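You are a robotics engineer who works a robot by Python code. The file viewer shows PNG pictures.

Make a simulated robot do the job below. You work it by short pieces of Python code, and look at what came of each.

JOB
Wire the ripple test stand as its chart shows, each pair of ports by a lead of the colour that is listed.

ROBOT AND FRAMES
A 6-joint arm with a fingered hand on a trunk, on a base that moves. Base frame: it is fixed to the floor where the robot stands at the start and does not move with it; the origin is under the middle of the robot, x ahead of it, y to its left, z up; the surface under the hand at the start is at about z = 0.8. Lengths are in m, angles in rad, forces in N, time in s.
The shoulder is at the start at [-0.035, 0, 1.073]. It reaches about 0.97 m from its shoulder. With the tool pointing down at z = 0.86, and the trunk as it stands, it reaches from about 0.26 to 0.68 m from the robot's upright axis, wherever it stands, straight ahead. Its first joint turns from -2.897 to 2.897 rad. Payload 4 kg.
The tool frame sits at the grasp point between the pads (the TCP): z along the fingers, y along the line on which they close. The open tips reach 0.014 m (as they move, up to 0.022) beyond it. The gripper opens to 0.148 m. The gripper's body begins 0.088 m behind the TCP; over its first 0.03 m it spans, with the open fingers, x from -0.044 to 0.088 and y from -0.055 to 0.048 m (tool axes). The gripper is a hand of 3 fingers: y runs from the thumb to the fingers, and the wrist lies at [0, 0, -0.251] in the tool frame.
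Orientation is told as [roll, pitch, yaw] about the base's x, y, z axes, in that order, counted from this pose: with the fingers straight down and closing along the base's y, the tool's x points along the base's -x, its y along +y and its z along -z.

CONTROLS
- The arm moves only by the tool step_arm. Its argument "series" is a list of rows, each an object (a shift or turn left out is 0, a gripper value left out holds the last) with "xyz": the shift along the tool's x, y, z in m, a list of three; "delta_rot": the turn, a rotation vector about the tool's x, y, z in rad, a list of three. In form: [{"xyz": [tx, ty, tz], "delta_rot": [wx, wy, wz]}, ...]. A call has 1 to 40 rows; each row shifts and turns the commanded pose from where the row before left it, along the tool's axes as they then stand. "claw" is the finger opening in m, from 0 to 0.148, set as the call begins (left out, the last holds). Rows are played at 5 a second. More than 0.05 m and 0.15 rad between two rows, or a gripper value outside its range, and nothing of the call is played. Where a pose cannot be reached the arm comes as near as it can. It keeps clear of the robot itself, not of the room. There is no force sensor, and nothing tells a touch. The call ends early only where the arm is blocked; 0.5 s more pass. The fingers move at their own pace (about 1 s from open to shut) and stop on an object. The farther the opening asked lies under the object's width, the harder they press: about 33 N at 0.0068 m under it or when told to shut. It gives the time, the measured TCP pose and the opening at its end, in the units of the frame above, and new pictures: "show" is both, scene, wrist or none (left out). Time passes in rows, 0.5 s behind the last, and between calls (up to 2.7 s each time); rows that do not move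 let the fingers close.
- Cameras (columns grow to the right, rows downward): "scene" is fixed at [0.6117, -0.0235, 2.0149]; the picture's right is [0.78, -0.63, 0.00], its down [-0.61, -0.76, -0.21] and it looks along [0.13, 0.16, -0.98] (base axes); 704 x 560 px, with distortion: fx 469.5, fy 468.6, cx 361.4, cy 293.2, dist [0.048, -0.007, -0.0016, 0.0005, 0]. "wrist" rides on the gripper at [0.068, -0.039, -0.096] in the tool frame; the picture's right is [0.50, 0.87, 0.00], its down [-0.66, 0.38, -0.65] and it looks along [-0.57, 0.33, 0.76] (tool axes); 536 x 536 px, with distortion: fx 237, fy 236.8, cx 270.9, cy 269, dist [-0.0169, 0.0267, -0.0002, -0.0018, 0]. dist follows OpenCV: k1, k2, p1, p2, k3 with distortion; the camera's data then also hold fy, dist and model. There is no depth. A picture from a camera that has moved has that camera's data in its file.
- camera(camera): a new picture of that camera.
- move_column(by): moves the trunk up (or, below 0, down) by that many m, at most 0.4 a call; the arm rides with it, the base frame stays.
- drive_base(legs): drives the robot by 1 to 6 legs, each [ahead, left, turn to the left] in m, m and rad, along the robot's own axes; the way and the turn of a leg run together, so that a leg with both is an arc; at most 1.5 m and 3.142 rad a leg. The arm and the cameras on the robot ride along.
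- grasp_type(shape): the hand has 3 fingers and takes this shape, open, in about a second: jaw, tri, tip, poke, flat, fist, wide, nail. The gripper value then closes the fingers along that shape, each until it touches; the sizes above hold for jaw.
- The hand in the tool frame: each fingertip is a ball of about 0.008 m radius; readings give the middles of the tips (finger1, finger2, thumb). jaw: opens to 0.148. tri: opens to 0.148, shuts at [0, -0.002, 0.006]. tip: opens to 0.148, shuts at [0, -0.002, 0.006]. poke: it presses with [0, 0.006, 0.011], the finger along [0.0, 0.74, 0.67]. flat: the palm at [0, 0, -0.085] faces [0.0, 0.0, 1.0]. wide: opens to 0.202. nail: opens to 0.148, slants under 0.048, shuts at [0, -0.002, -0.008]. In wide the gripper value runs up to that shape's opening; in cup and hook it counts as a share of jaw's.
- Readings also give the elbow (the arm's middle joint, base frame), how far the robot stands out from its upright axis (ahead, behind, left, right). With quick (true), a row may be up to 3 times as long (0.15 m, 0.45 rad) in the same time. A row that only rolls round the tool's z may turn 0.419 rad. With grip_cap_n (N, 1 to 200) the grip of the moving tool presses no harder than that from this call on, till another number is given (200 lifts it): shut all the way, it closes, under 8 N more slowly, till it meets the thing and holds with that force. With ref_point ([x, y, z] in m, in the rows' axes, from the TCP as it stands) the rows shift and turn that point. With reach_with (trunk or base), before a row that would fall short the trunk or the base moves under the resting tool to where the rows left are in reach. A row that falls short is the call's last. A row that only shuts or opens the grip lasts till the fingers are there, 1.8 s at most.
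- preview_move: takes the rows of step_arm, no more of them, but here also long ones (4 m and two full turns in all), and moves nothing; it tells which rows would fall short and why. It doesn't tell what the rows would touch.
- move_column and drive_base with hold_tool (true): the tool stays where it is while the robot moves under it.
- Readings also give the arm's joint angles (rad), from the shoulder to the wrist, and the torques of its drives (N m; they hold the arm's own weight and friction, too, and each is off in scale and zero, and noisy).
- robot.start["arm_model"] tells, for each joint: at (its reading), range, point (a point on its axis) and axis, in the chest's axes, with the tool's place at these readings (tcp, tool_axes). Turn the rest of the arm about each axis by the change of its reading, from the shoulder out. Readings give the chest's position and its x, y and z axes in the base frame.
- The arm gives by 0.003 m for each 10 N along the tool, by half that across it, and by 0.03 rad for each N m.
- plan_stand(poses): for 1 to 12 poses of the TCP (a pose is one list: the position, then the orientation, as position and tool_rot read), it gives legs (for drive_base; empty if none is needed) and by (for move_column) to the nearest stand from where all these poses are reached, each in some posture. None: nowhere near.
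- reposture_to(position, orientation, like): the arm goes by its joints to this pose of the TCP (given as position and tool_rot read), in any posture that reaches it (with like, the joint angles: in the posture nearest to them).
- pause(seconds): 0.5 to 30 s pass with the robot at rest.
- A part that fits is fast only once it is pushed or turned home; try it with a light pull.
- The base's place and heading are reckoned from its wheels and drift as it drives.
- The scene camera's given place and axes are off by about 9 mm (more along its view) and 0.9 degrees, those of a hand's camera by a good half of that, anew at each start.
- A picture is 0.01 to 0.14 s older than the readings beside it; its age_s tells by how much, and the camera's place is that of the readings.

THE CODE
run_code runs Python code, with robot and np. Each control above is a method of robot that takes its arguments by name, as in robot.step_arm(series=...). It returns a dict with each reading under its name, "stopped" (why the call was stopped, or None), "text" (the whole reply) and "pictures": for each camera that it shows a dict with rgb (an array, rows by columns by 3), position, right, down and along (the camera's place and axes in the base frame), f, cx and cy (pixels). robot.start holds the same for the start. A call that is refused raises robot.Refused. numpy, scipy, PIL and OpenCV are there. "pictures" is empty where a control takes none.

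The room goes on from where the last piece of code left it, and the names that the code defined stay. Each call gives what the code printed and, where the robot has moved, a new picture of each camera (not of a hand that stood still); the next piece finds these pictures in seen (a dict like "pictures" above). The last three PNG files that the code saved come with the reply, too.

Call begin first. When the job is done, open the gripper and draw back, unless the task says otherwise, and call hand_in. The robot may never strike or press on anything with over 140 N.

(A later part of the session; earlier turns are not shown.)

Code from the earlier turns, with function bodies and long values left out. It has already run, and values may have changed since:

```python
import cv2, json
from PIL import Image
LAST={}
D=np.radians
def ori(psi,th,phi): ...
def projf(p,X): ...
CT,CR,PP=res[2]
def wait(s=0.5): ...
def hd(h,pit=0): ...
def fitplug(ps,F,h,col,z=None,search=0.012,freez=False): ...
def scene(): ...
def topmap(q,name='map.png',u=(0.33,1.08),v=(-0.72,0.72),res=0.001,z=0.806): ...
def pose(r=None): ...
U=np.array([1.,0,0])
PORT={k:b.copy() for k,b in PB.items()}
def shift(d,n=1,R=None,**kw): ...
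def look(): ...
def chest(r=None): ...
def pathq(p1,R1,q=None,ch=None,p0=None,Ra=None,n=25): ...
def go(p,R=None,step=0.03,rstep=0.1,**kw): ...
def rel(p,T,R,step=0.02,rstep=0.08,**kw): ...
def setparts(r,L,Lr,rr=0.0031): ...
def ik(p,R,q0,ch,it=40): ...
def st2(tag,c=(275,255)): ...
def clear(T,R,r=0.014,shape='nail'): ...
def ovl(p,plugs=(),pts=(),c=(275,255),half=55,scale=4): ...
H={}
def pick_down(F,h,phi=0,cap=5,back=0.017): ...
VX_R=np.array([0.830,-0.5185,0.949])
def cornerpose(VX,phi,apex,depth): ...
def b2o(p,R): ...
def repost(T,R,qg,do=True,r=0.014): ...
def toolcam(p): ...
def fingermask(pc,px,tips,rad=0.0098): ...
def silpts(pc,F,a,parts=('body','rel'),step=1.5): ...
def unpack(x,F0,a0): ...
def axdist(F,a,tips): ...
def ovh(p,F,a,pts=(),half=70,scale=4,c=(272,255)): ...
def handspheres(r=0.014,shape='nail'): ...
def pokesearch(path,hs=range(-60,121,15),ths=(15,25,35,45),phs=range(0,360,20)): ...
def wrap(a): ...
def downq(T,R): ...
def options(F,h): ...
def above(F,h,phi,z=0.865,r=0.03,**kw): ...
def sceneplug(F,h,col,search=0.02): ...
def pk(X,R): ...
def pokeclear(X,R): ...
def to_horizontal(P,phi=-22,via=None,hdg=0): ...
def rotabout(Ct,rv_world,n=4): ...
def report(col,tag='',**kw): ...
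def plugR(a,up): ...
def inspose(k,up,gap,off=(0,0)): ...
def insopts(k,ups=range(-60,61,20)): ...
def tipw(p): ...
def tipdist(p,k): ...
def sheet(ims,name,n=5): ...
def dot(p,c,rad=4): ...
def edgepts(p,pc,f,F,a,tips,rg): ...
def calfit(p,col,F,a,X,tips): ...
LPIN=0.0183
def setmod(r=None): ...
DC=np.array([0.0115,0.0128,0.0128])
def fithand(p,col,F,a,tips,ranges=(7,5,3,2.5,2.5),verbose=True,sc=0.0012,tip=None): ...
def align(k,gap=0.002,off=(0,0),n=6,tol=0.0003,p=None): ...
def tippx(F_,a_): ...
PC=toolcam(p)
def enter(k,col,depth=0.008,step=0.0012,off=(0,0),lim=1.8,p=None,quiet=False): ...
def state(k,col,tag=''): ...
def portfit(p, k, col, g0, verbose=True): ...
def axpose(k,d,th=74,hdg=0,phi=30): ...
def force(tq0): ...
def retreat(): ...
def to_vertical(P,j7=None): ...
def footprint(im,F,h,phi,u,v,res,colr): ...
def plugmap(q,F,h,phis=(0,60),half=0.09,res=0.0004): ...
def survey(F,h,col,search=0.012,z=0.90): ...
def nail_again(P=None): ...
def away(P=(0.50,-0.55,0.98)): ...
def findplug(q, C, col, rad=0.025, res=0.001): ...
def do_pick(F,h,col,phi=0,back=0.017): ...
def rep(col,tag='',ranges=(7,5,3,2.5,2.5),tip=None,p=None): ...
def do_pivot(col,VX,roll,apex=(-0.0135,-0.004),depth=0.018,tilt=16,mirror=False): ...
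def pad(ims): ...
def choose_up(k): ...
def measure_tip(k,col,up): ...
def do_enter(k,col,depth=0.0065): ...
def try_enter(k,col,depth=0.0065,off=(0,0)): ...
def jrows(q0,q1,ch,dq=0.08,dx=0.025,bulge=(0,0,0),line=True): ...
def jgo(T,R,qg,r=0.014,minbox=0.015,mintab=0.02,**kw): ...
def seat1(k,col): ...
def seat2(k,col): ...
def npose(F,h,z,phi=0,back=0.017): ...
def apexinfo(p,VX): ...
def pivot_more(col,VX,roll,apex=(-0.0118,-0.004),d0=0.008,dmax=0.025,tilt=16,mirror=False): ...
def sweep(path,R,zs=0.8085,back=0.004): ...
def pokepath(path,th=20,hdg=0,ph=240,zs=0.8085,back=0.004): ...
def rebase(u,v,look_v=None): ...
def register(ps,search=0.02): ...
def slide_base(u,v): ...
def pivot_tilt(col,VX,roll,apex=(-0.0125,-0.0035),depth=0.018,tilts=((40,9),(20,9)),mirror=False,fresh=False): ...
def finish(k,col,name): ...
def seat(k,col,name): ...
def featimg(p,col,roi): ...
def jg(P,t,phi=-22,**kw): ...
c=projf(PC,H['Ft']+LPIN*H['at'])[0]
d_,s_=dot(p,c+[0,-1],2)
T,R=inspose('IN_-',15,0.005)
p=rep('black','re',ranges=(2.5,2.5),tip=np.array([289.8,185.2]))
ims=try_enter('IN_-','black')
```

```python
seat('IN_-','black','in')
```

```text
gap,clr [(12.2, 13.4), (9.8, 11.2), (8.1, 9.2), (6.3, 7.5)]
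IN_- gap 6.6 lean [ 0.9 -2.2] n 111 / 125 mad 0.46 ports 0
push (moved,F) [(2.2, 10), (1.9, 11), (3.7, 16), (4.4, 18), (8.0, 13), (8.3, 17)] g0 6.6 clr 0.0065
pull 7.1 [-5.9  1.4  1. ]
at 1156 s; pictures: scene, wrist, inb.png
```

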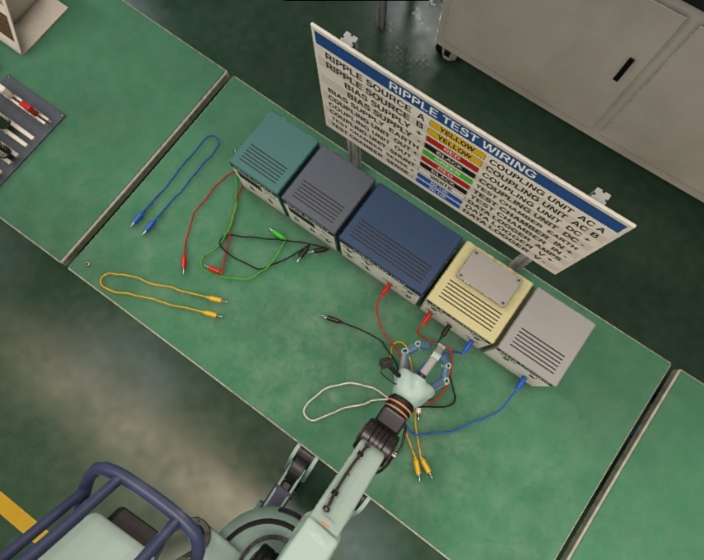

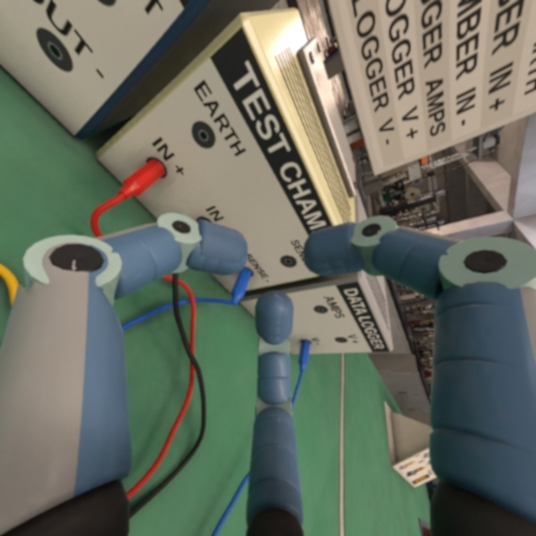

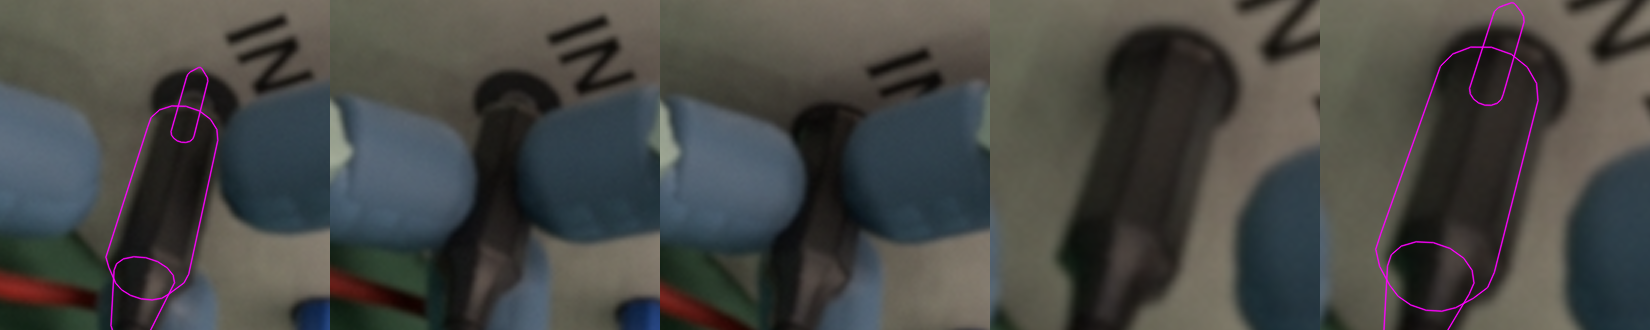

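```python
to_vertical([0.60,-0.30,0.96]);q=scene()
F,h=findplug(q,(0.63,0.02),'black',0.04);print(F,h);options(F,h)
topmap(q,'map.png',u=(0.38,1.0),v=(-0.65,0.65),res=0.0008)
```

```text
found [ 0.6738 -0.0026  0.805 ] 108 0.16
[ 0.6738 -0.0026  0.805 ] 107.55433926051495
0 clear 0.0961 10 J7 0.15 J4 1.02 err 0.0
60 clear 0.0921 10 J7 -0.89 J4 1.07 err 0.0
180 clear 0.0716 42 J7 -2.99 J4 1.07 err 0.0
240 clear 0.0463 42 J7 2.24 J4 1.02 err 0.0
at 1162 s; pictures: scene, wrist, map.png
```

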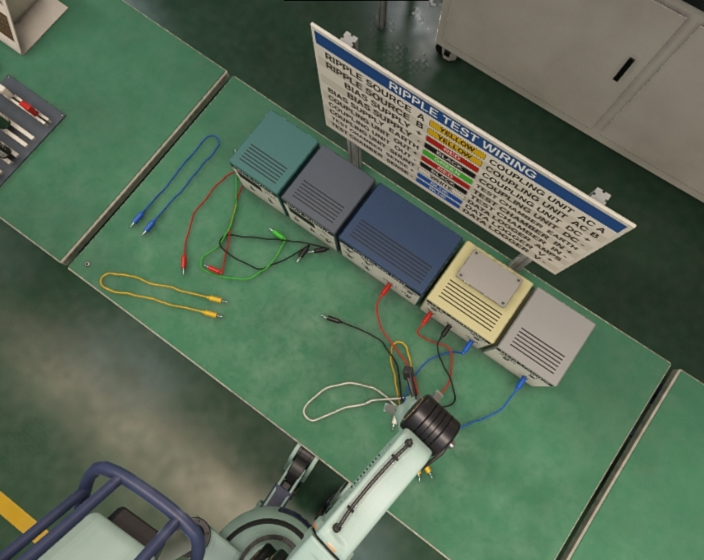

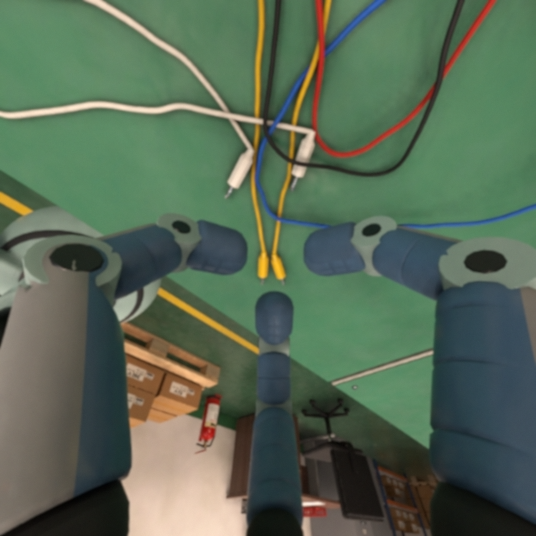

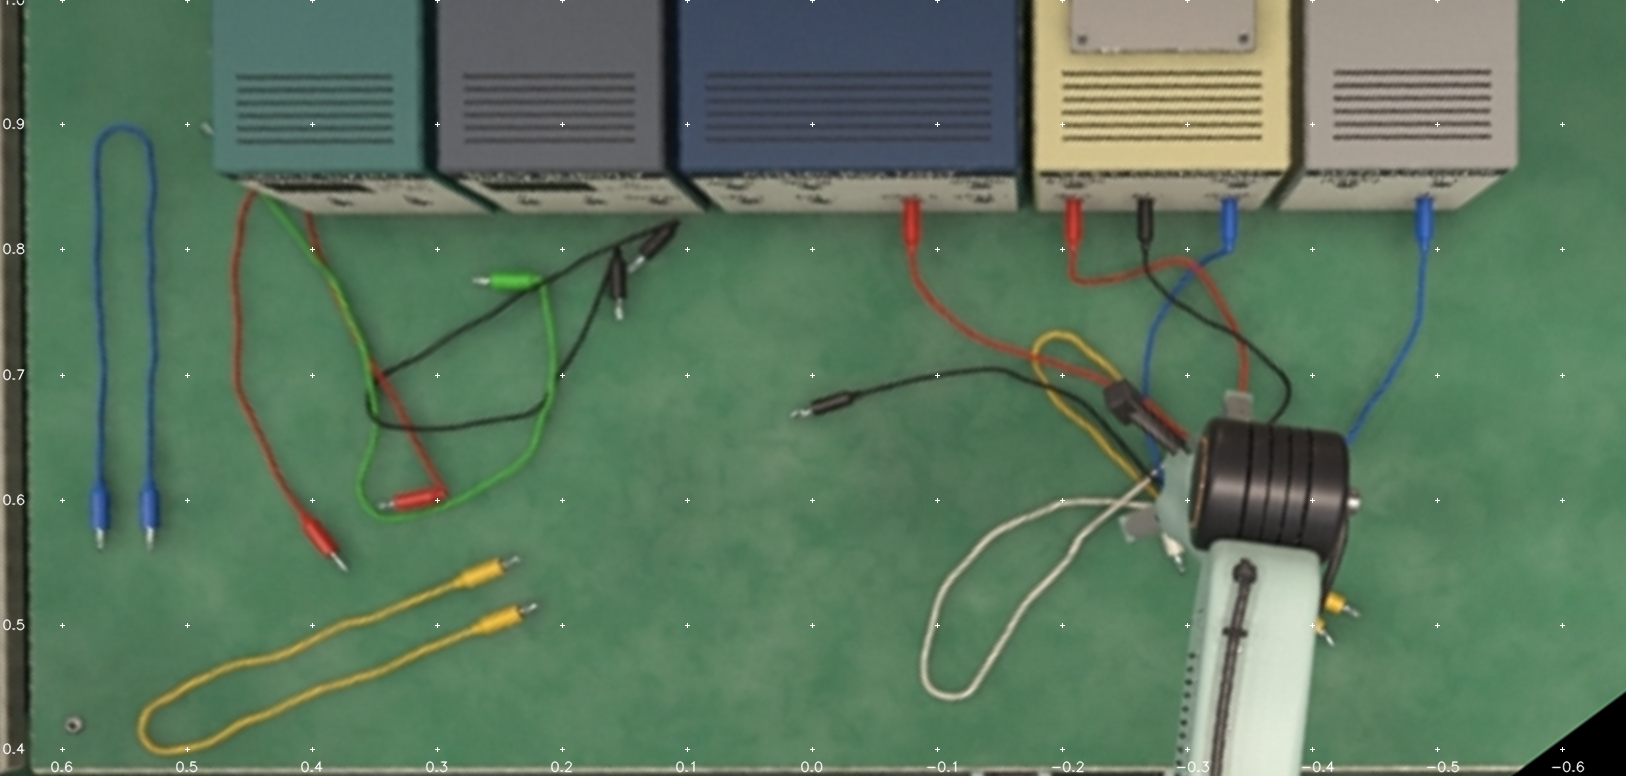

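```python
def do_pick(F,h,col,phi=0,back=0.017,emax=None):
    if LAST['shape']!='nail': nail_again()
    setparts(.0063,.030,.0405,.0029)
    above(F,h,phi,claw=0.030);F0=F.copy()
    T,R=npose(F,h,0.865,phi);p=look();F,h,e=fitplug(p,F,h,col,search=0.012);print('plug',F,round(h,1),'res',round(e,3),'moved',(F-F0)[:2],'ports',p['nport'],'clear',clear(*npose(F,h,0.80,phi),0.023)[0])
    o=[ovl(p,[(F,hd(h))],c=projf(p,F-0.012*hd(h))[0],scale=3)];H['F']=F;H['h']=h;H['o']=o
    assert e<(emax or (0.45 if col=='black' else 0.2)) and clear(*npose(F,h,0.80,phi),0.023)[0]>0.002
    o+=[cv2.resize(x,(330,330)) for x in pick_down(F,h,phi,back=back)]
    assert LAST['opening']>0.009,'missed'
    return o
def measure_tip(k,col,up):
    T,R=inspose(k,up,0.0);cam=T+R@CT;d=PORT[k]-cam;d/=np.linalg.norm(d);side=np.cross(U,d);side/=np.linalg.norm(side)
    X=PORT[k]+side*0.0050;d=X-(cam+side*0.0050);d/=np.linalg.norm(d);tipT=X-d*0.005/d[0]
    for i in range(3):
        p=look();e=tipT-(p['T']+p['R']@(H['Ft']+LPIN*H['at']))
        if np.linalg.norm(e)<0.0008: break
        shift(e,1+int(np.linalg.norm(e)/0.005),R=p['R'])
    else: p=look()
    F1,a1=fithand(p,col,H['Ft'],H['at'],LAST['fingertips'],ranges=(4,2.5),verbose=False);c=projf(PC,F1+LPIN*a1)[0];d_,s_=dot(p,c+[0,-1],3)
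    H['Ft'],H['at']=F1,a1;good=s_>5 and np.linalg.norm(d_-c-[0,-1])<3.2;print('glint-model',(d_-c).round(1),'strength',round(s_,1),good)
    rep(col,'tip',ranges=(2.5,2.5),tip=d_ if good else None,p=p);H['glint']=d_
    im=ovl(p,half=30,scale=5,c=c+[0,12]);x0,y0=int(c[0]-30),int(c[1]+12-30);cv2.circle(im,(int((d_[0]-x0)*5),int((d_[1]-y0)*5)),12,(0,255,0),1)
    return im
o=do_pick(F,h,'black',0);shift([0,0,0.03],3)
to_horizontal([0.73,-0.45,0.97],phi=-22,via=[0.66,-0.15,0.96]);p=rep('black','held')
o+=[cv2.resize(x,(330,330)) for x in do_pivot('black',VX_R,-22)];sheet(o,'piv.png',5)
print(clear(*inspose('OUT-',20,0.0),0.013))
```

```text
plug [ 0.6736 -0.0031  0.805 ] 106.7 res 0.197 moved [-0.0002 -0.0005] ports 4 clear 0.0971
down [-0.0002  0.0008  0.0016] [ 0.0162 -0.004  -0.0048]
held 0.0154 [[0.0125, 0.0065, -0.0089], [-0.0131, 0.0081, -0.009], [0.0002, -0.0165, -0.0088]]
held F [ 22.3  -4.5 -10.8] beta 95 az -1 cross [29.9 -4.7] ahead -7.6 mad 0.11 0.8 open 0.0154 ports 0
apex [-12.2  -4.6 -18.9]
piv1 F [22.  -6.7 -2.9] beta 51 az -10 cross [15.1 -5.5] ahead 9.0 mad 0.25 0.8 open 0.0126 ports 1
piv2 F [21.4 -6.4 -1.4] beta 52 az -10 cross [12.3 -4.8] ahead 11.6 mad 0.19 0.63 open 0.0126 ports 1
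free F [21.6 -6.4 -2.7] beta 47 az -5 cross [15.5 -5.9] ahead 8.5 mad 0.37 0.64 open 0.0108 ports 1
(np.float64(0.0103), 2, np.float64(0.0135), 14)
at 1198 s; pictures: scene, wrist, piv.png
```

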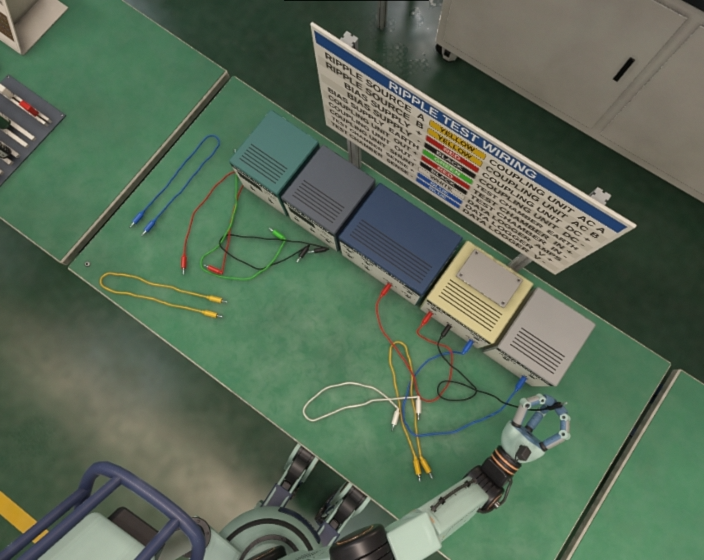

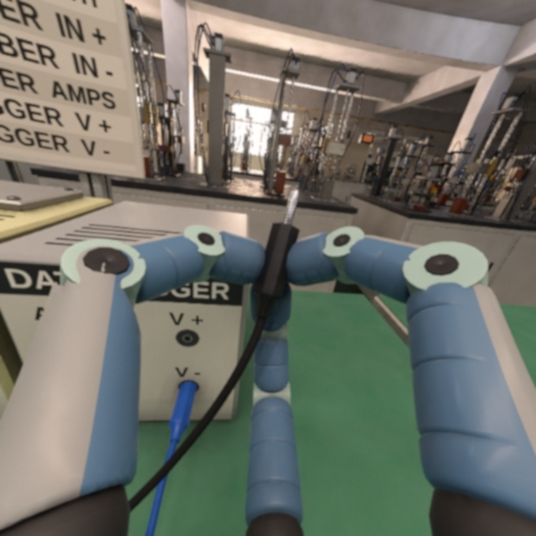

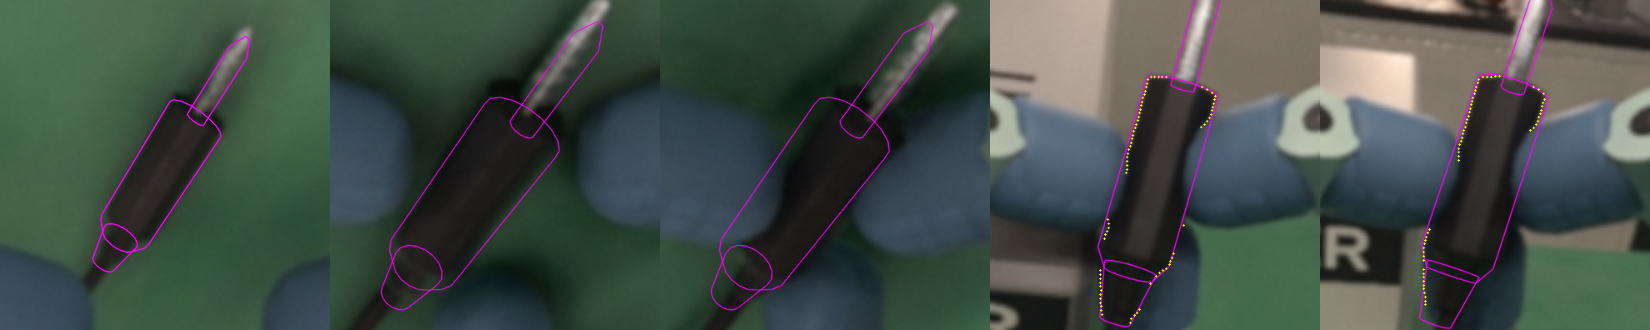

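```python
def multifit(col,p=None,show=True):
    p=p or look();F0,a0=H['Ft'].copy(),H['at'].copy();r=(F0-CT)/np.linalg.norm(F0-CT);out=[]
    for ds in(0,0.005,0.010):
        for b in(35,55):
            az=np.arctan2(a0[1],a0[0]);a=np.array([np.sin(D(b))*np.cos(az),np.sin(D(b))*np.sin(az),np.cos(D(b))])
            F,a=fithand(p,col,F0+r*ds,a,LAST['fingertips'],ranges=(7,5,3,2.5,2.5),verbose=False);d=axdist(F,a,LAST['fingertips'])
            out.append((H['mad']/max(H['frac'],0.3)+np.abs(d-DC).mean()*150,F,a,H['mad'],H['frac'],d))
    out.sort(key=lambda x:x[0])
    if show:
        for s,F,a,m,fr,d in out: print(round(s,2),(F*1e3).round(1),round(np.degrees(np.arccos(a[2]))),round(np.degrees(np.arctan2(a[1],a[0]))),round(m,2),round(fr,2),(d*1e3).round(1))
    H['Ft'],H['at']=out[0][1:3];return rep(col,'multi',ranges=(2.5,),p=p)
go([0.72,-0.42,0.97],pose()[1],0.02);jg((0.73,-0.17,0.945),75,-25);wait()
p=multifit('black');print(DC,LAST['fingertips']);o=[ovh(p,H['Ft'],H['at'],half=80,scale=5,c=(275,245))];sheet(o,'piv.png',1);print(clear(*inspose('OUT-',20,0.0),0.013))
```

```text
0.58 [ 26.9 -12.5 -15.3] 82 -18 0.15 0.49 [16.3 12.5 12.5]
0.58 [ 26.9 -12.5 -15.4] 82 -18 0.15 0.49 [16.3 12.5 12.5]
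0.88 [19.1 -6.9  1.4] 79 -14 0.29 0.56 [13.9  8.2 12.8]
1.44 [ 27.5 -13.1 -15.9] 70 -21 0.36 0.73 [19.  19.6 17.3]
1.44 [ 27.5 -13.1 -15.8] 70 -21 0.37 0.73 [19.  19.7 17.2]
1.9 [ 29.9 -14.8 -21.4] 76 -21 0.38 0.78 [22.7 22.3 20.4]
multi F [ 26.9 -12.5 -15.4] beta 82 az -18 cross [ 48.4 -19.4] ahead -22.8 mad 0.15 0.49 open 0.0101 ports 6
[0.0115 0.0128 0.0128] [[0.0108, 0.0068, -0.009], [-0.0077, 0.0056, -0.01], [0.0011, -0.013, -0.0094]]
(np.float64(-0.0423), 42, np.float64(-0.004), 16)
at 1203 s; pictures: scene, wrist, piv.png
```

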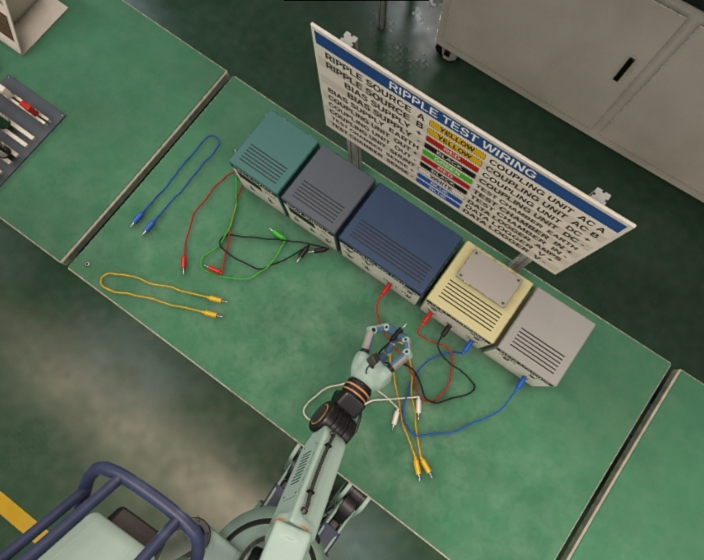

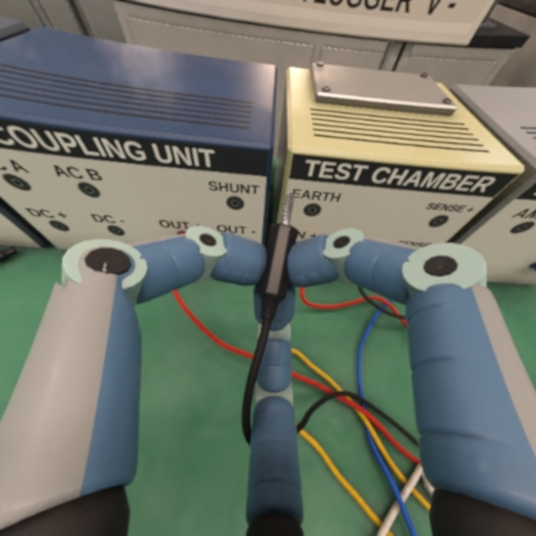

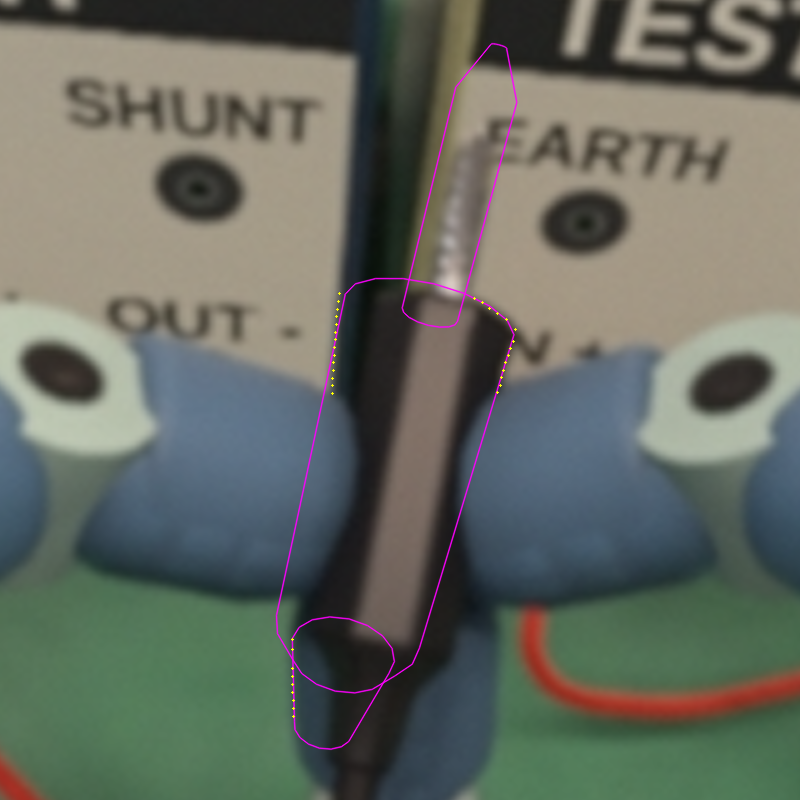

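```python
shift([0.0,0.075,0.0],4);H['Ft']=np.array([.0185,-.0055,.003]);H['at']=np.array([.6,-.05,.8])
p=multifit('black');print(LAST['fingertips']);o=[ovh(p,H['Ft'],H['at'],half=80,scale=5,c=(275,245))];sheet(o,'piv.png',1);print(clear(*inspose('OUT-',20,0.0),0.013))
```

```text
0.32 [17.8 -4.9  3.5] 40 -14 0.16 0.85 [ 9.7 12.7 12.2]
1.26 [20.9 -6.9 -3.4] 35 -7 0.39 0.69 [14.  22.5 14.6]
1.27 [20.9 -6.9 -3.4] 35 -7 0.39 0.69 [14.  22.6 14.6]
1.27 [20.9 -7.  -3.4] 35 -7 0.39 0.68 [14.  22.6 14.6]
1.55 [21.6 -7.5 -5.3] 31 -5 0.39 0.76 [15.7 25.7 16.6]
1.83 [21.  -7.4 -5.6] 20 5 0.43 0.86 [16.7 28.7 18.1]
multi F [18.  -5.   3.1] beta 41 az -14 cross [ 8.2 -2.5] ahead 15.5 mad 0.18 0.86 open 0.0101 ports 7
[[0.0108, 0.0068, -0.009], [-0.0077, 0.0056, -0.01], [0.0011, -0.013, -0.0094]]
(np.float64(0.0161), 2, np.float64(0.015), 14)
at 1204 s; pictures: scene, wrist, piv.png
```

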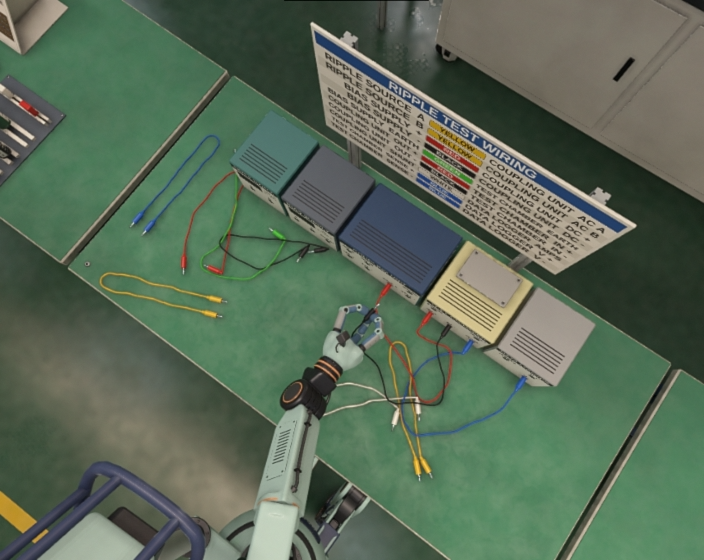

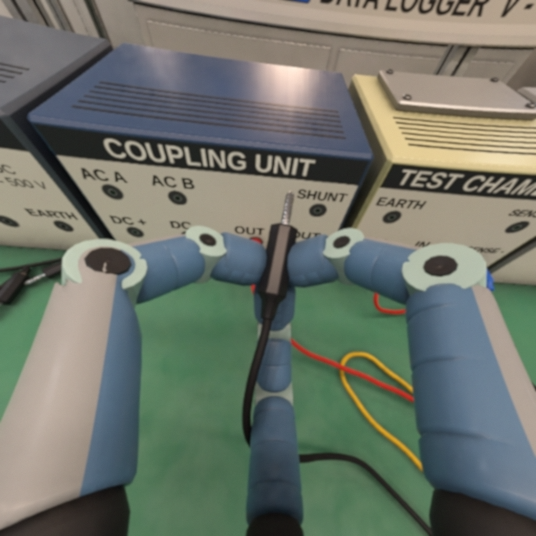

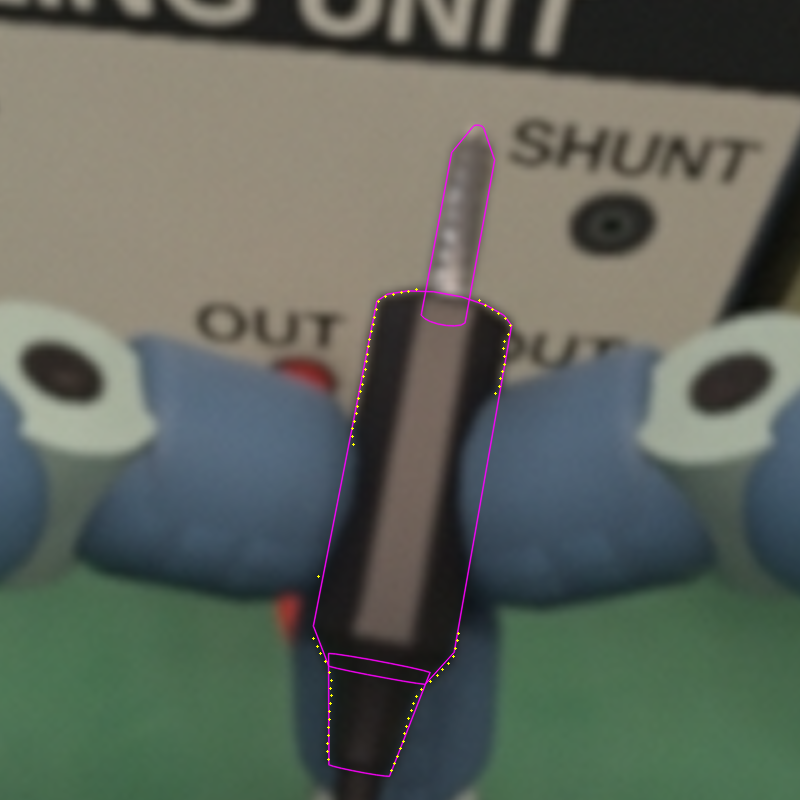

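```python
def do_enter(k,col,depth=0.0065):
    up,q=choose_up(k);H['up']=up
    T,R=inspose(k,up,0.035);jgo(T+[0,0,0.025],R,q,mintab=0.008);p=rep(col,'near',ranges=(3,2.5) if col in('black','white') else (7,5,3,2.5,2.5))
    rel(p,*inspose(k,up,0.013),0.01);ims=[measure_tip(k,col,up)]
    p=look();ang=np.degrees(np.arccos((p['R']@H['at'])[0]))
    if ang>5:
        print('re-aim',ang);T,R=inspose(k,up,0.006);assert clear(T,R,0.013)[2]>0.005;rel(p,T,R,0.004)
    return ims+try_enter(k,col,depth)
ims=do_enter('OUT-','black');sheet(ims,'ina.png',6);print(H['depth'])
```

```text
up 15 [ 1.62 -0.79 -0.12] tab 0.0177
near F [17.4 -4.2  4.5] beta 37 az -11 cross [ 7.7 -2.3] ahead 16.3 mad 0.19 0.94 open 0.0081 ports 3
glint-model [-0.2  0.2] strength 17.7 True
tip F [17.1 -4.   4.5] beta 35 az -11 cross [ 8.3 -2.3] ahead 15.8 mad 0.18 0.94 open 0.0076 ports 3
aligned 4 [-1.6  0.2 -0.6] ang [-1.2 -2.4] ports ['OUT-', 'SHUNT', 'TC_E']
resisted at [ 6.7 -0.   0.3] steps 7
0.006664746785272291
at 1219 s; pictures: scene, wrist, ina.png
```

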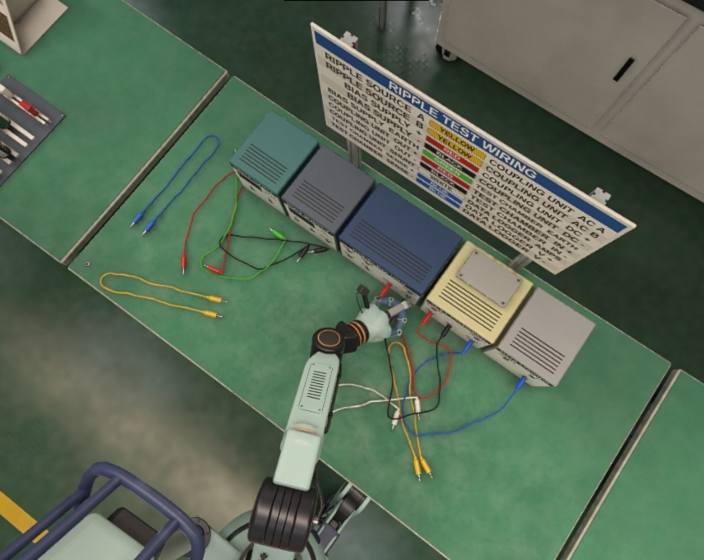

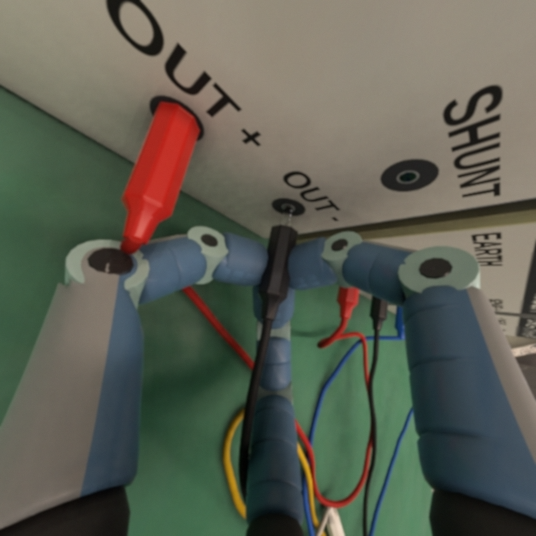

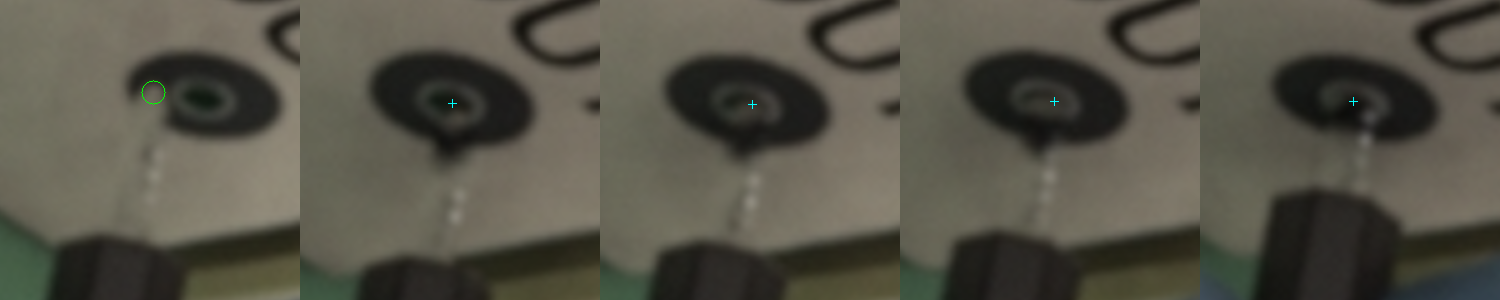

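```python
print(LAST['opening'],H['last']);seat('OUT-','black','in')
```

```text
0.0077 (array([ 0.0161, -0.0035,  0.0045]), array([ 0.545 , -0.1081,  0.8314]))
gap,clr [(11.9, 10.4), (11.7, 9.4), (11.1, 7.9), (9.4, 5.8), (8.2, 4.5), (7.0, 3.3)]
OUT- gap 7.0 lean [-1.9  2.3] n 126 / 129 mad 0.39 ports 1
push (moved,F) [(0.9, 4), (2.2, 5), (3.6, 9), (4.4, 12), (6.8, 10), (8.0, 14), (8.5, 17), (9.7, 20)] g0 7.0 clr 0.0054
pull 6.7 [-2.  -1.2 -1.3]
at 1241 s; pictures: scene, wrist, inb.png
```

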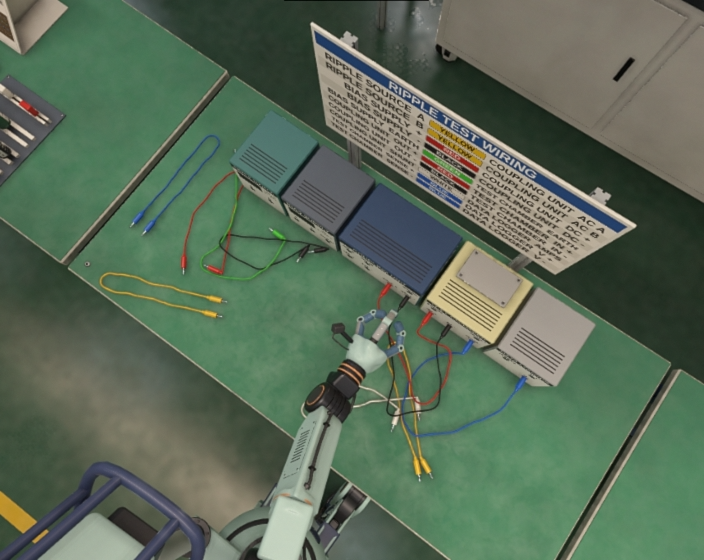

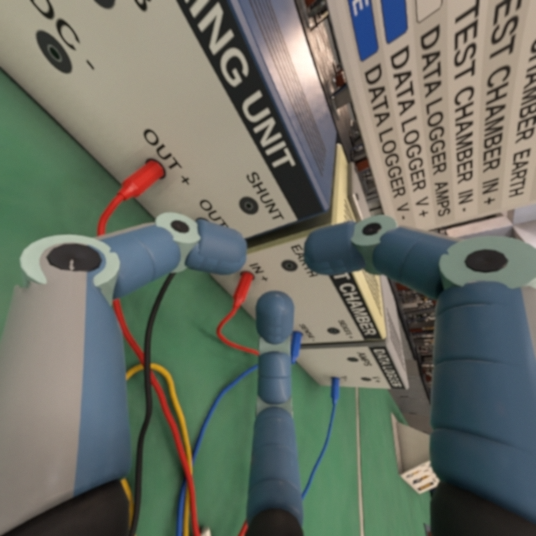

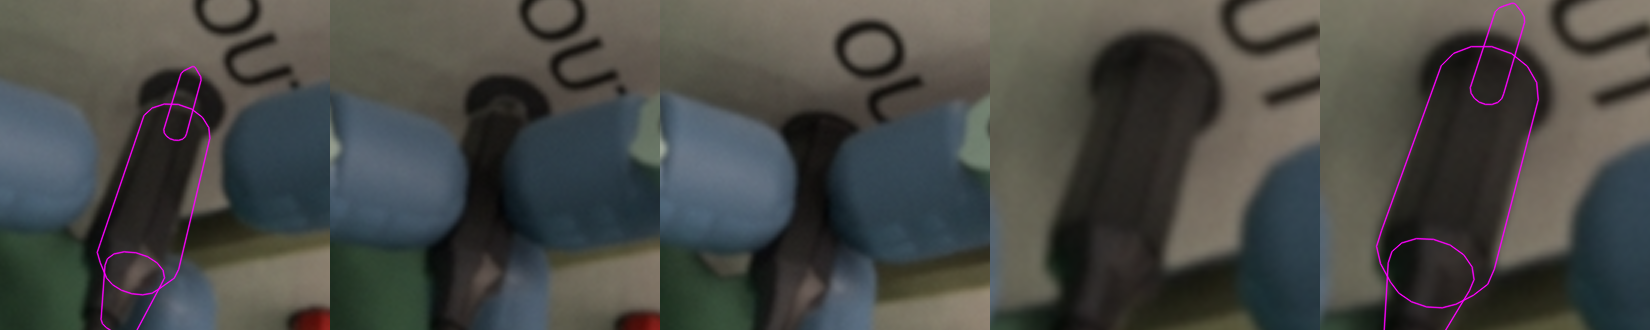

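```python
to_vertical([0.60,0.02,0.96]);q=scene()
topmap(q,'map.png',u=(0.38,0.87),v=(-0.62,0.05),res=0.0005)
```

```text
at 1247 s; pictures: scene, wrist, map.png
```

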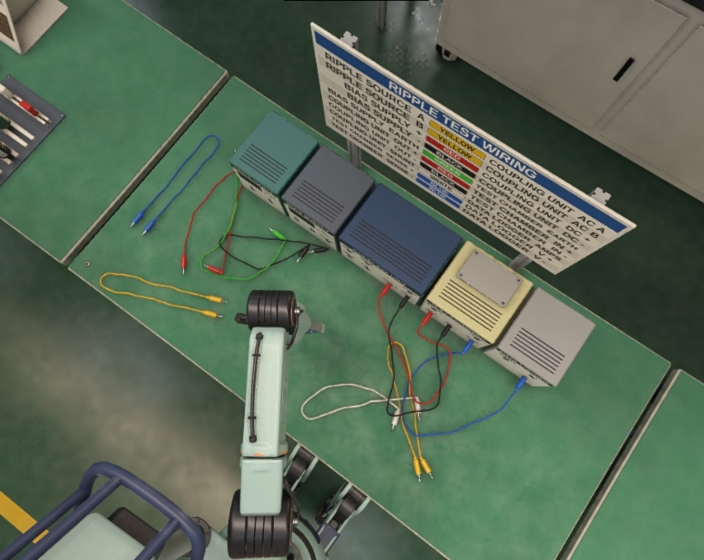

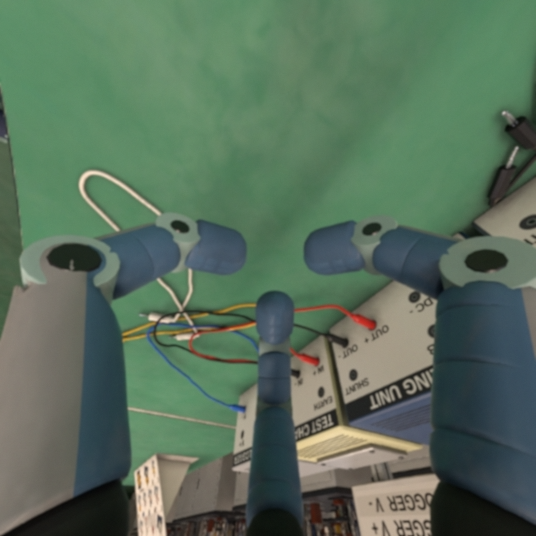

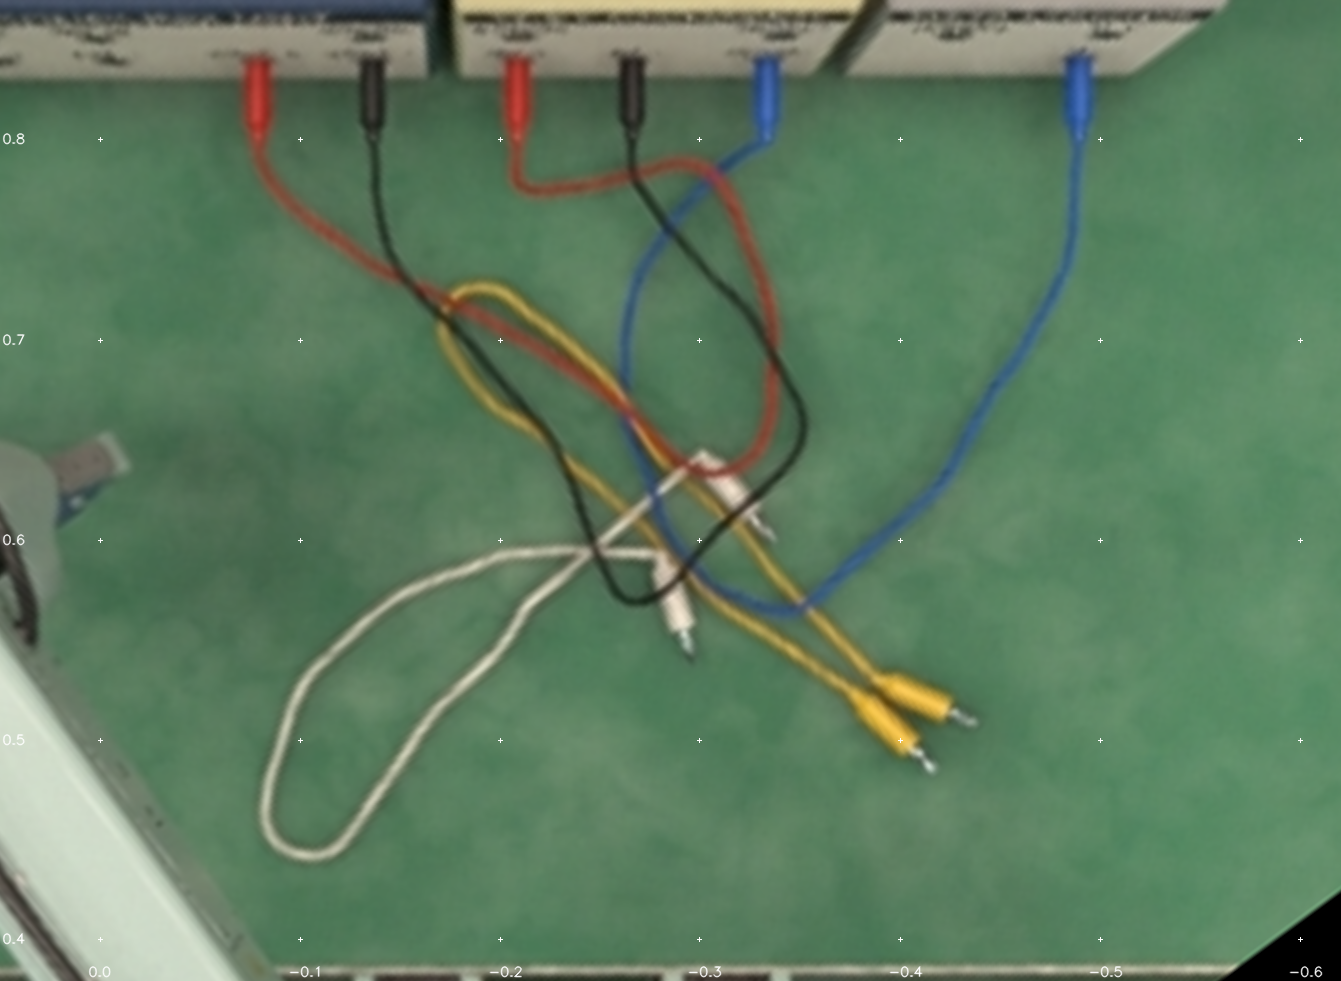

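```python
for hdg,th,ph in [(0,20,240),(0,10,180),(0,10,150),(0,15,210),(70,20,270),(70,10,270)]:
    R=ori(hdg,th,ph);T=pk([0.55,-0.1,0.809],R);q0,e=downq(T,ori(hdg,0,ph));q1,e=ik(T,R,q0,chest());print(hdg,th,ph,'finger dir',(R@[0,.74,.67]).round(2),pokeclear([0.55,-0.1,0.809],R),q1.round(2))
```

```text
0 20 240 finger dir [-0.37  0.37 -0.85] (np.float64(0.2529), np.float64(0.0233)) [-0.49 -0.12  0.    2.1  -0.44  0.66 -1.86]
0 10 180 finger dir [ 0.12  0.74 -0.66] (np.float64(0.2224), np.float64(0.0304)) [-0.44 -0.04  0.    1.96 -0.23  0.85 -1.02]
0 10 150 finger dir [ 0.48  0.64 -0.6 ] (np.float64(0.2142), np.float64(0.0329)) [-0.44 -0.04  0.    1.96 -0.23  0.85 -0.5 ]
0 15 210 finger dir [-0.18  0.64 -0.74] (np.float64(0.2511), np.float64(0.0255)) [-0.46 -0.08  0.    2.03 -0.32  0.75 -1.46]
70 20 270 finger dir [-0.16 -0.44 -0.88] (np.float64(0.19), np.float64(0.0283)) [-0.21 -0.06  0.    2.    0.35  0.81  1.88]
70 10 270 finger dir [-0.21 -0.58 -0.79] (np.float64(0.183), np.float64(0.0332)) [-0.31 -0.01  0.    1.91  0.08  0.91  2.16]
at 1247 s; pictures: none, as the robot has not moved
```

```python
pokepath([(0.535,-0.15),(0.565,-0.06),(0.59,0.03)],th=20,hdg=0,ph=240,back=0.03)
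T,R=pose();go([0.55,0.15,0.95],R,0.03);q=scene()
topmap(q,'map.png',u=(0.38,0.87),v=(-0.55,0.15),res=0.0005)
```

```text
at 1268 s; pictures: scene, wrist, map.png
```

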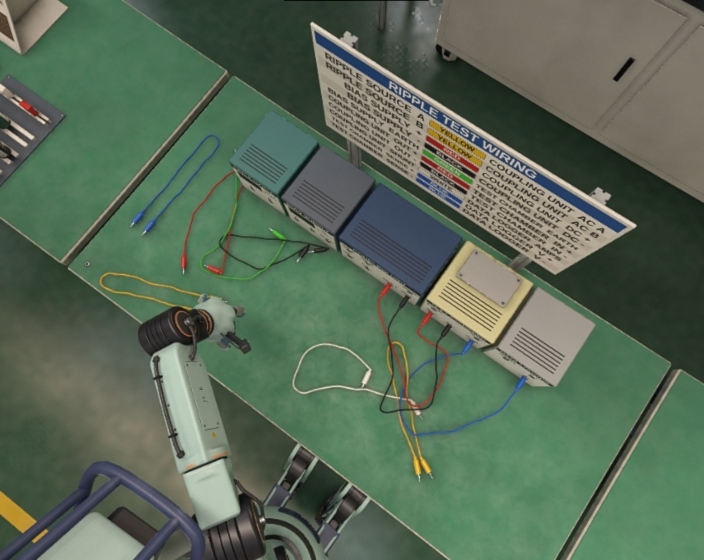

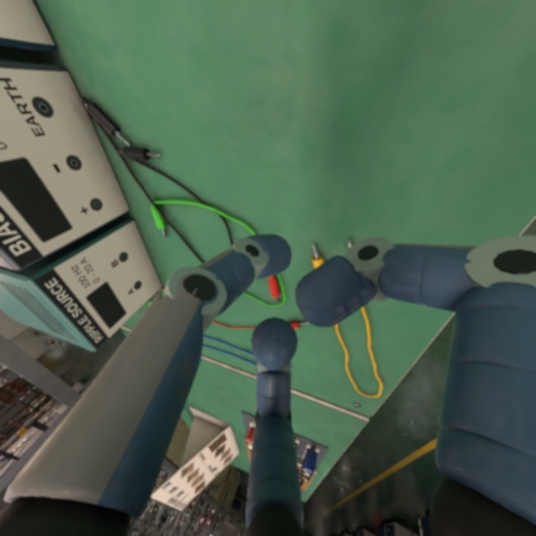

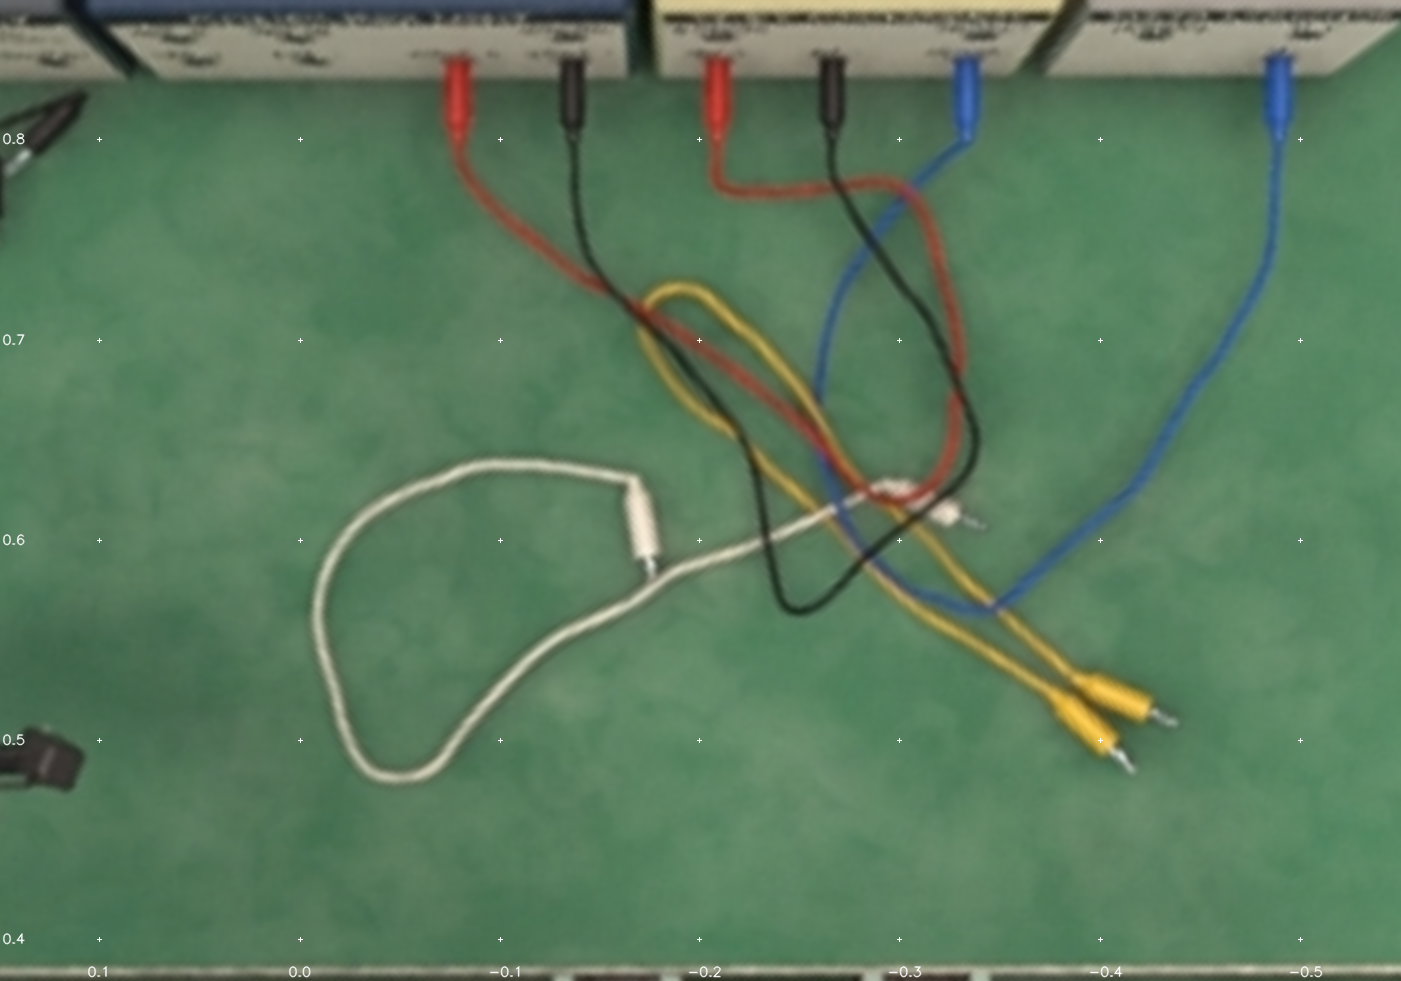

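```python
pokepath([(0.61,-0.118),(0.672,-0.108)],th=20,hdg=0,ph=240,back=0.012)
T,R=pose();go([0.58,0.08,0.95],R,0.03);q=scene()
F,h=findplug(q,(0.62,-0.165),'white',0.04);options(F,h)
Image.fromarray(plugmap(q,F,h,phis=(0,),half=0.14)).save('pm.png')
```

```text
found [ 0.6531 -0.1628  0.805 ] 178 0.25
0 clear 0.1007 10 J7 -1.33 J4 1.31 err 0.0
60 clear 0.103 16 J7 -2.4 J4 1.31 err 0.0
180 clear 0.0646 42 J7 1.79 J4 1.31 err 0.0
240 clear 0.1007 4 J7 0.76 J4 1.31 err 0.0
at 1280 s; pictures: scene, wrist, pm.png
```

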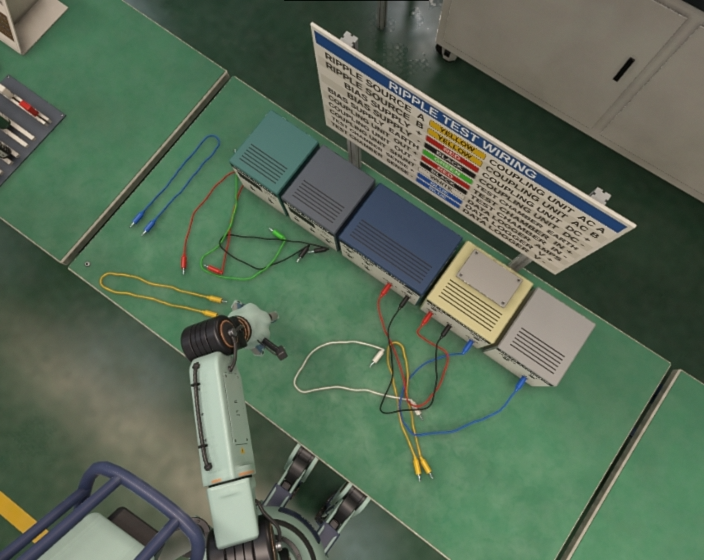

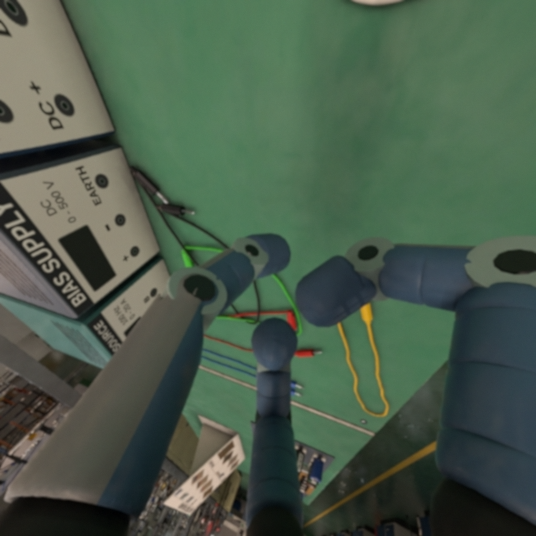

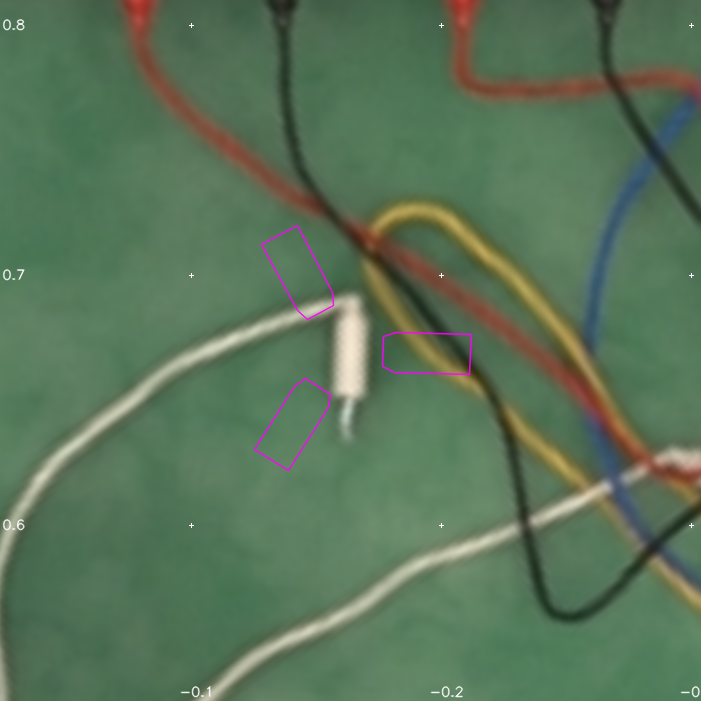

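```python
pokepath([(0.575,-0.055),(0.565,0.10)],th=20,hdg=0,ph=240,back=0.03)
T,R=pose();go([0.55,0.2,0.95],R,0.03);q=scene()
topmap(q,'map.png',u=(0.38,0.87),v=(-0.5,0.2),res=0.0005)
```

```text
at 1292 s; pictures: scene, wrist, map.png
```

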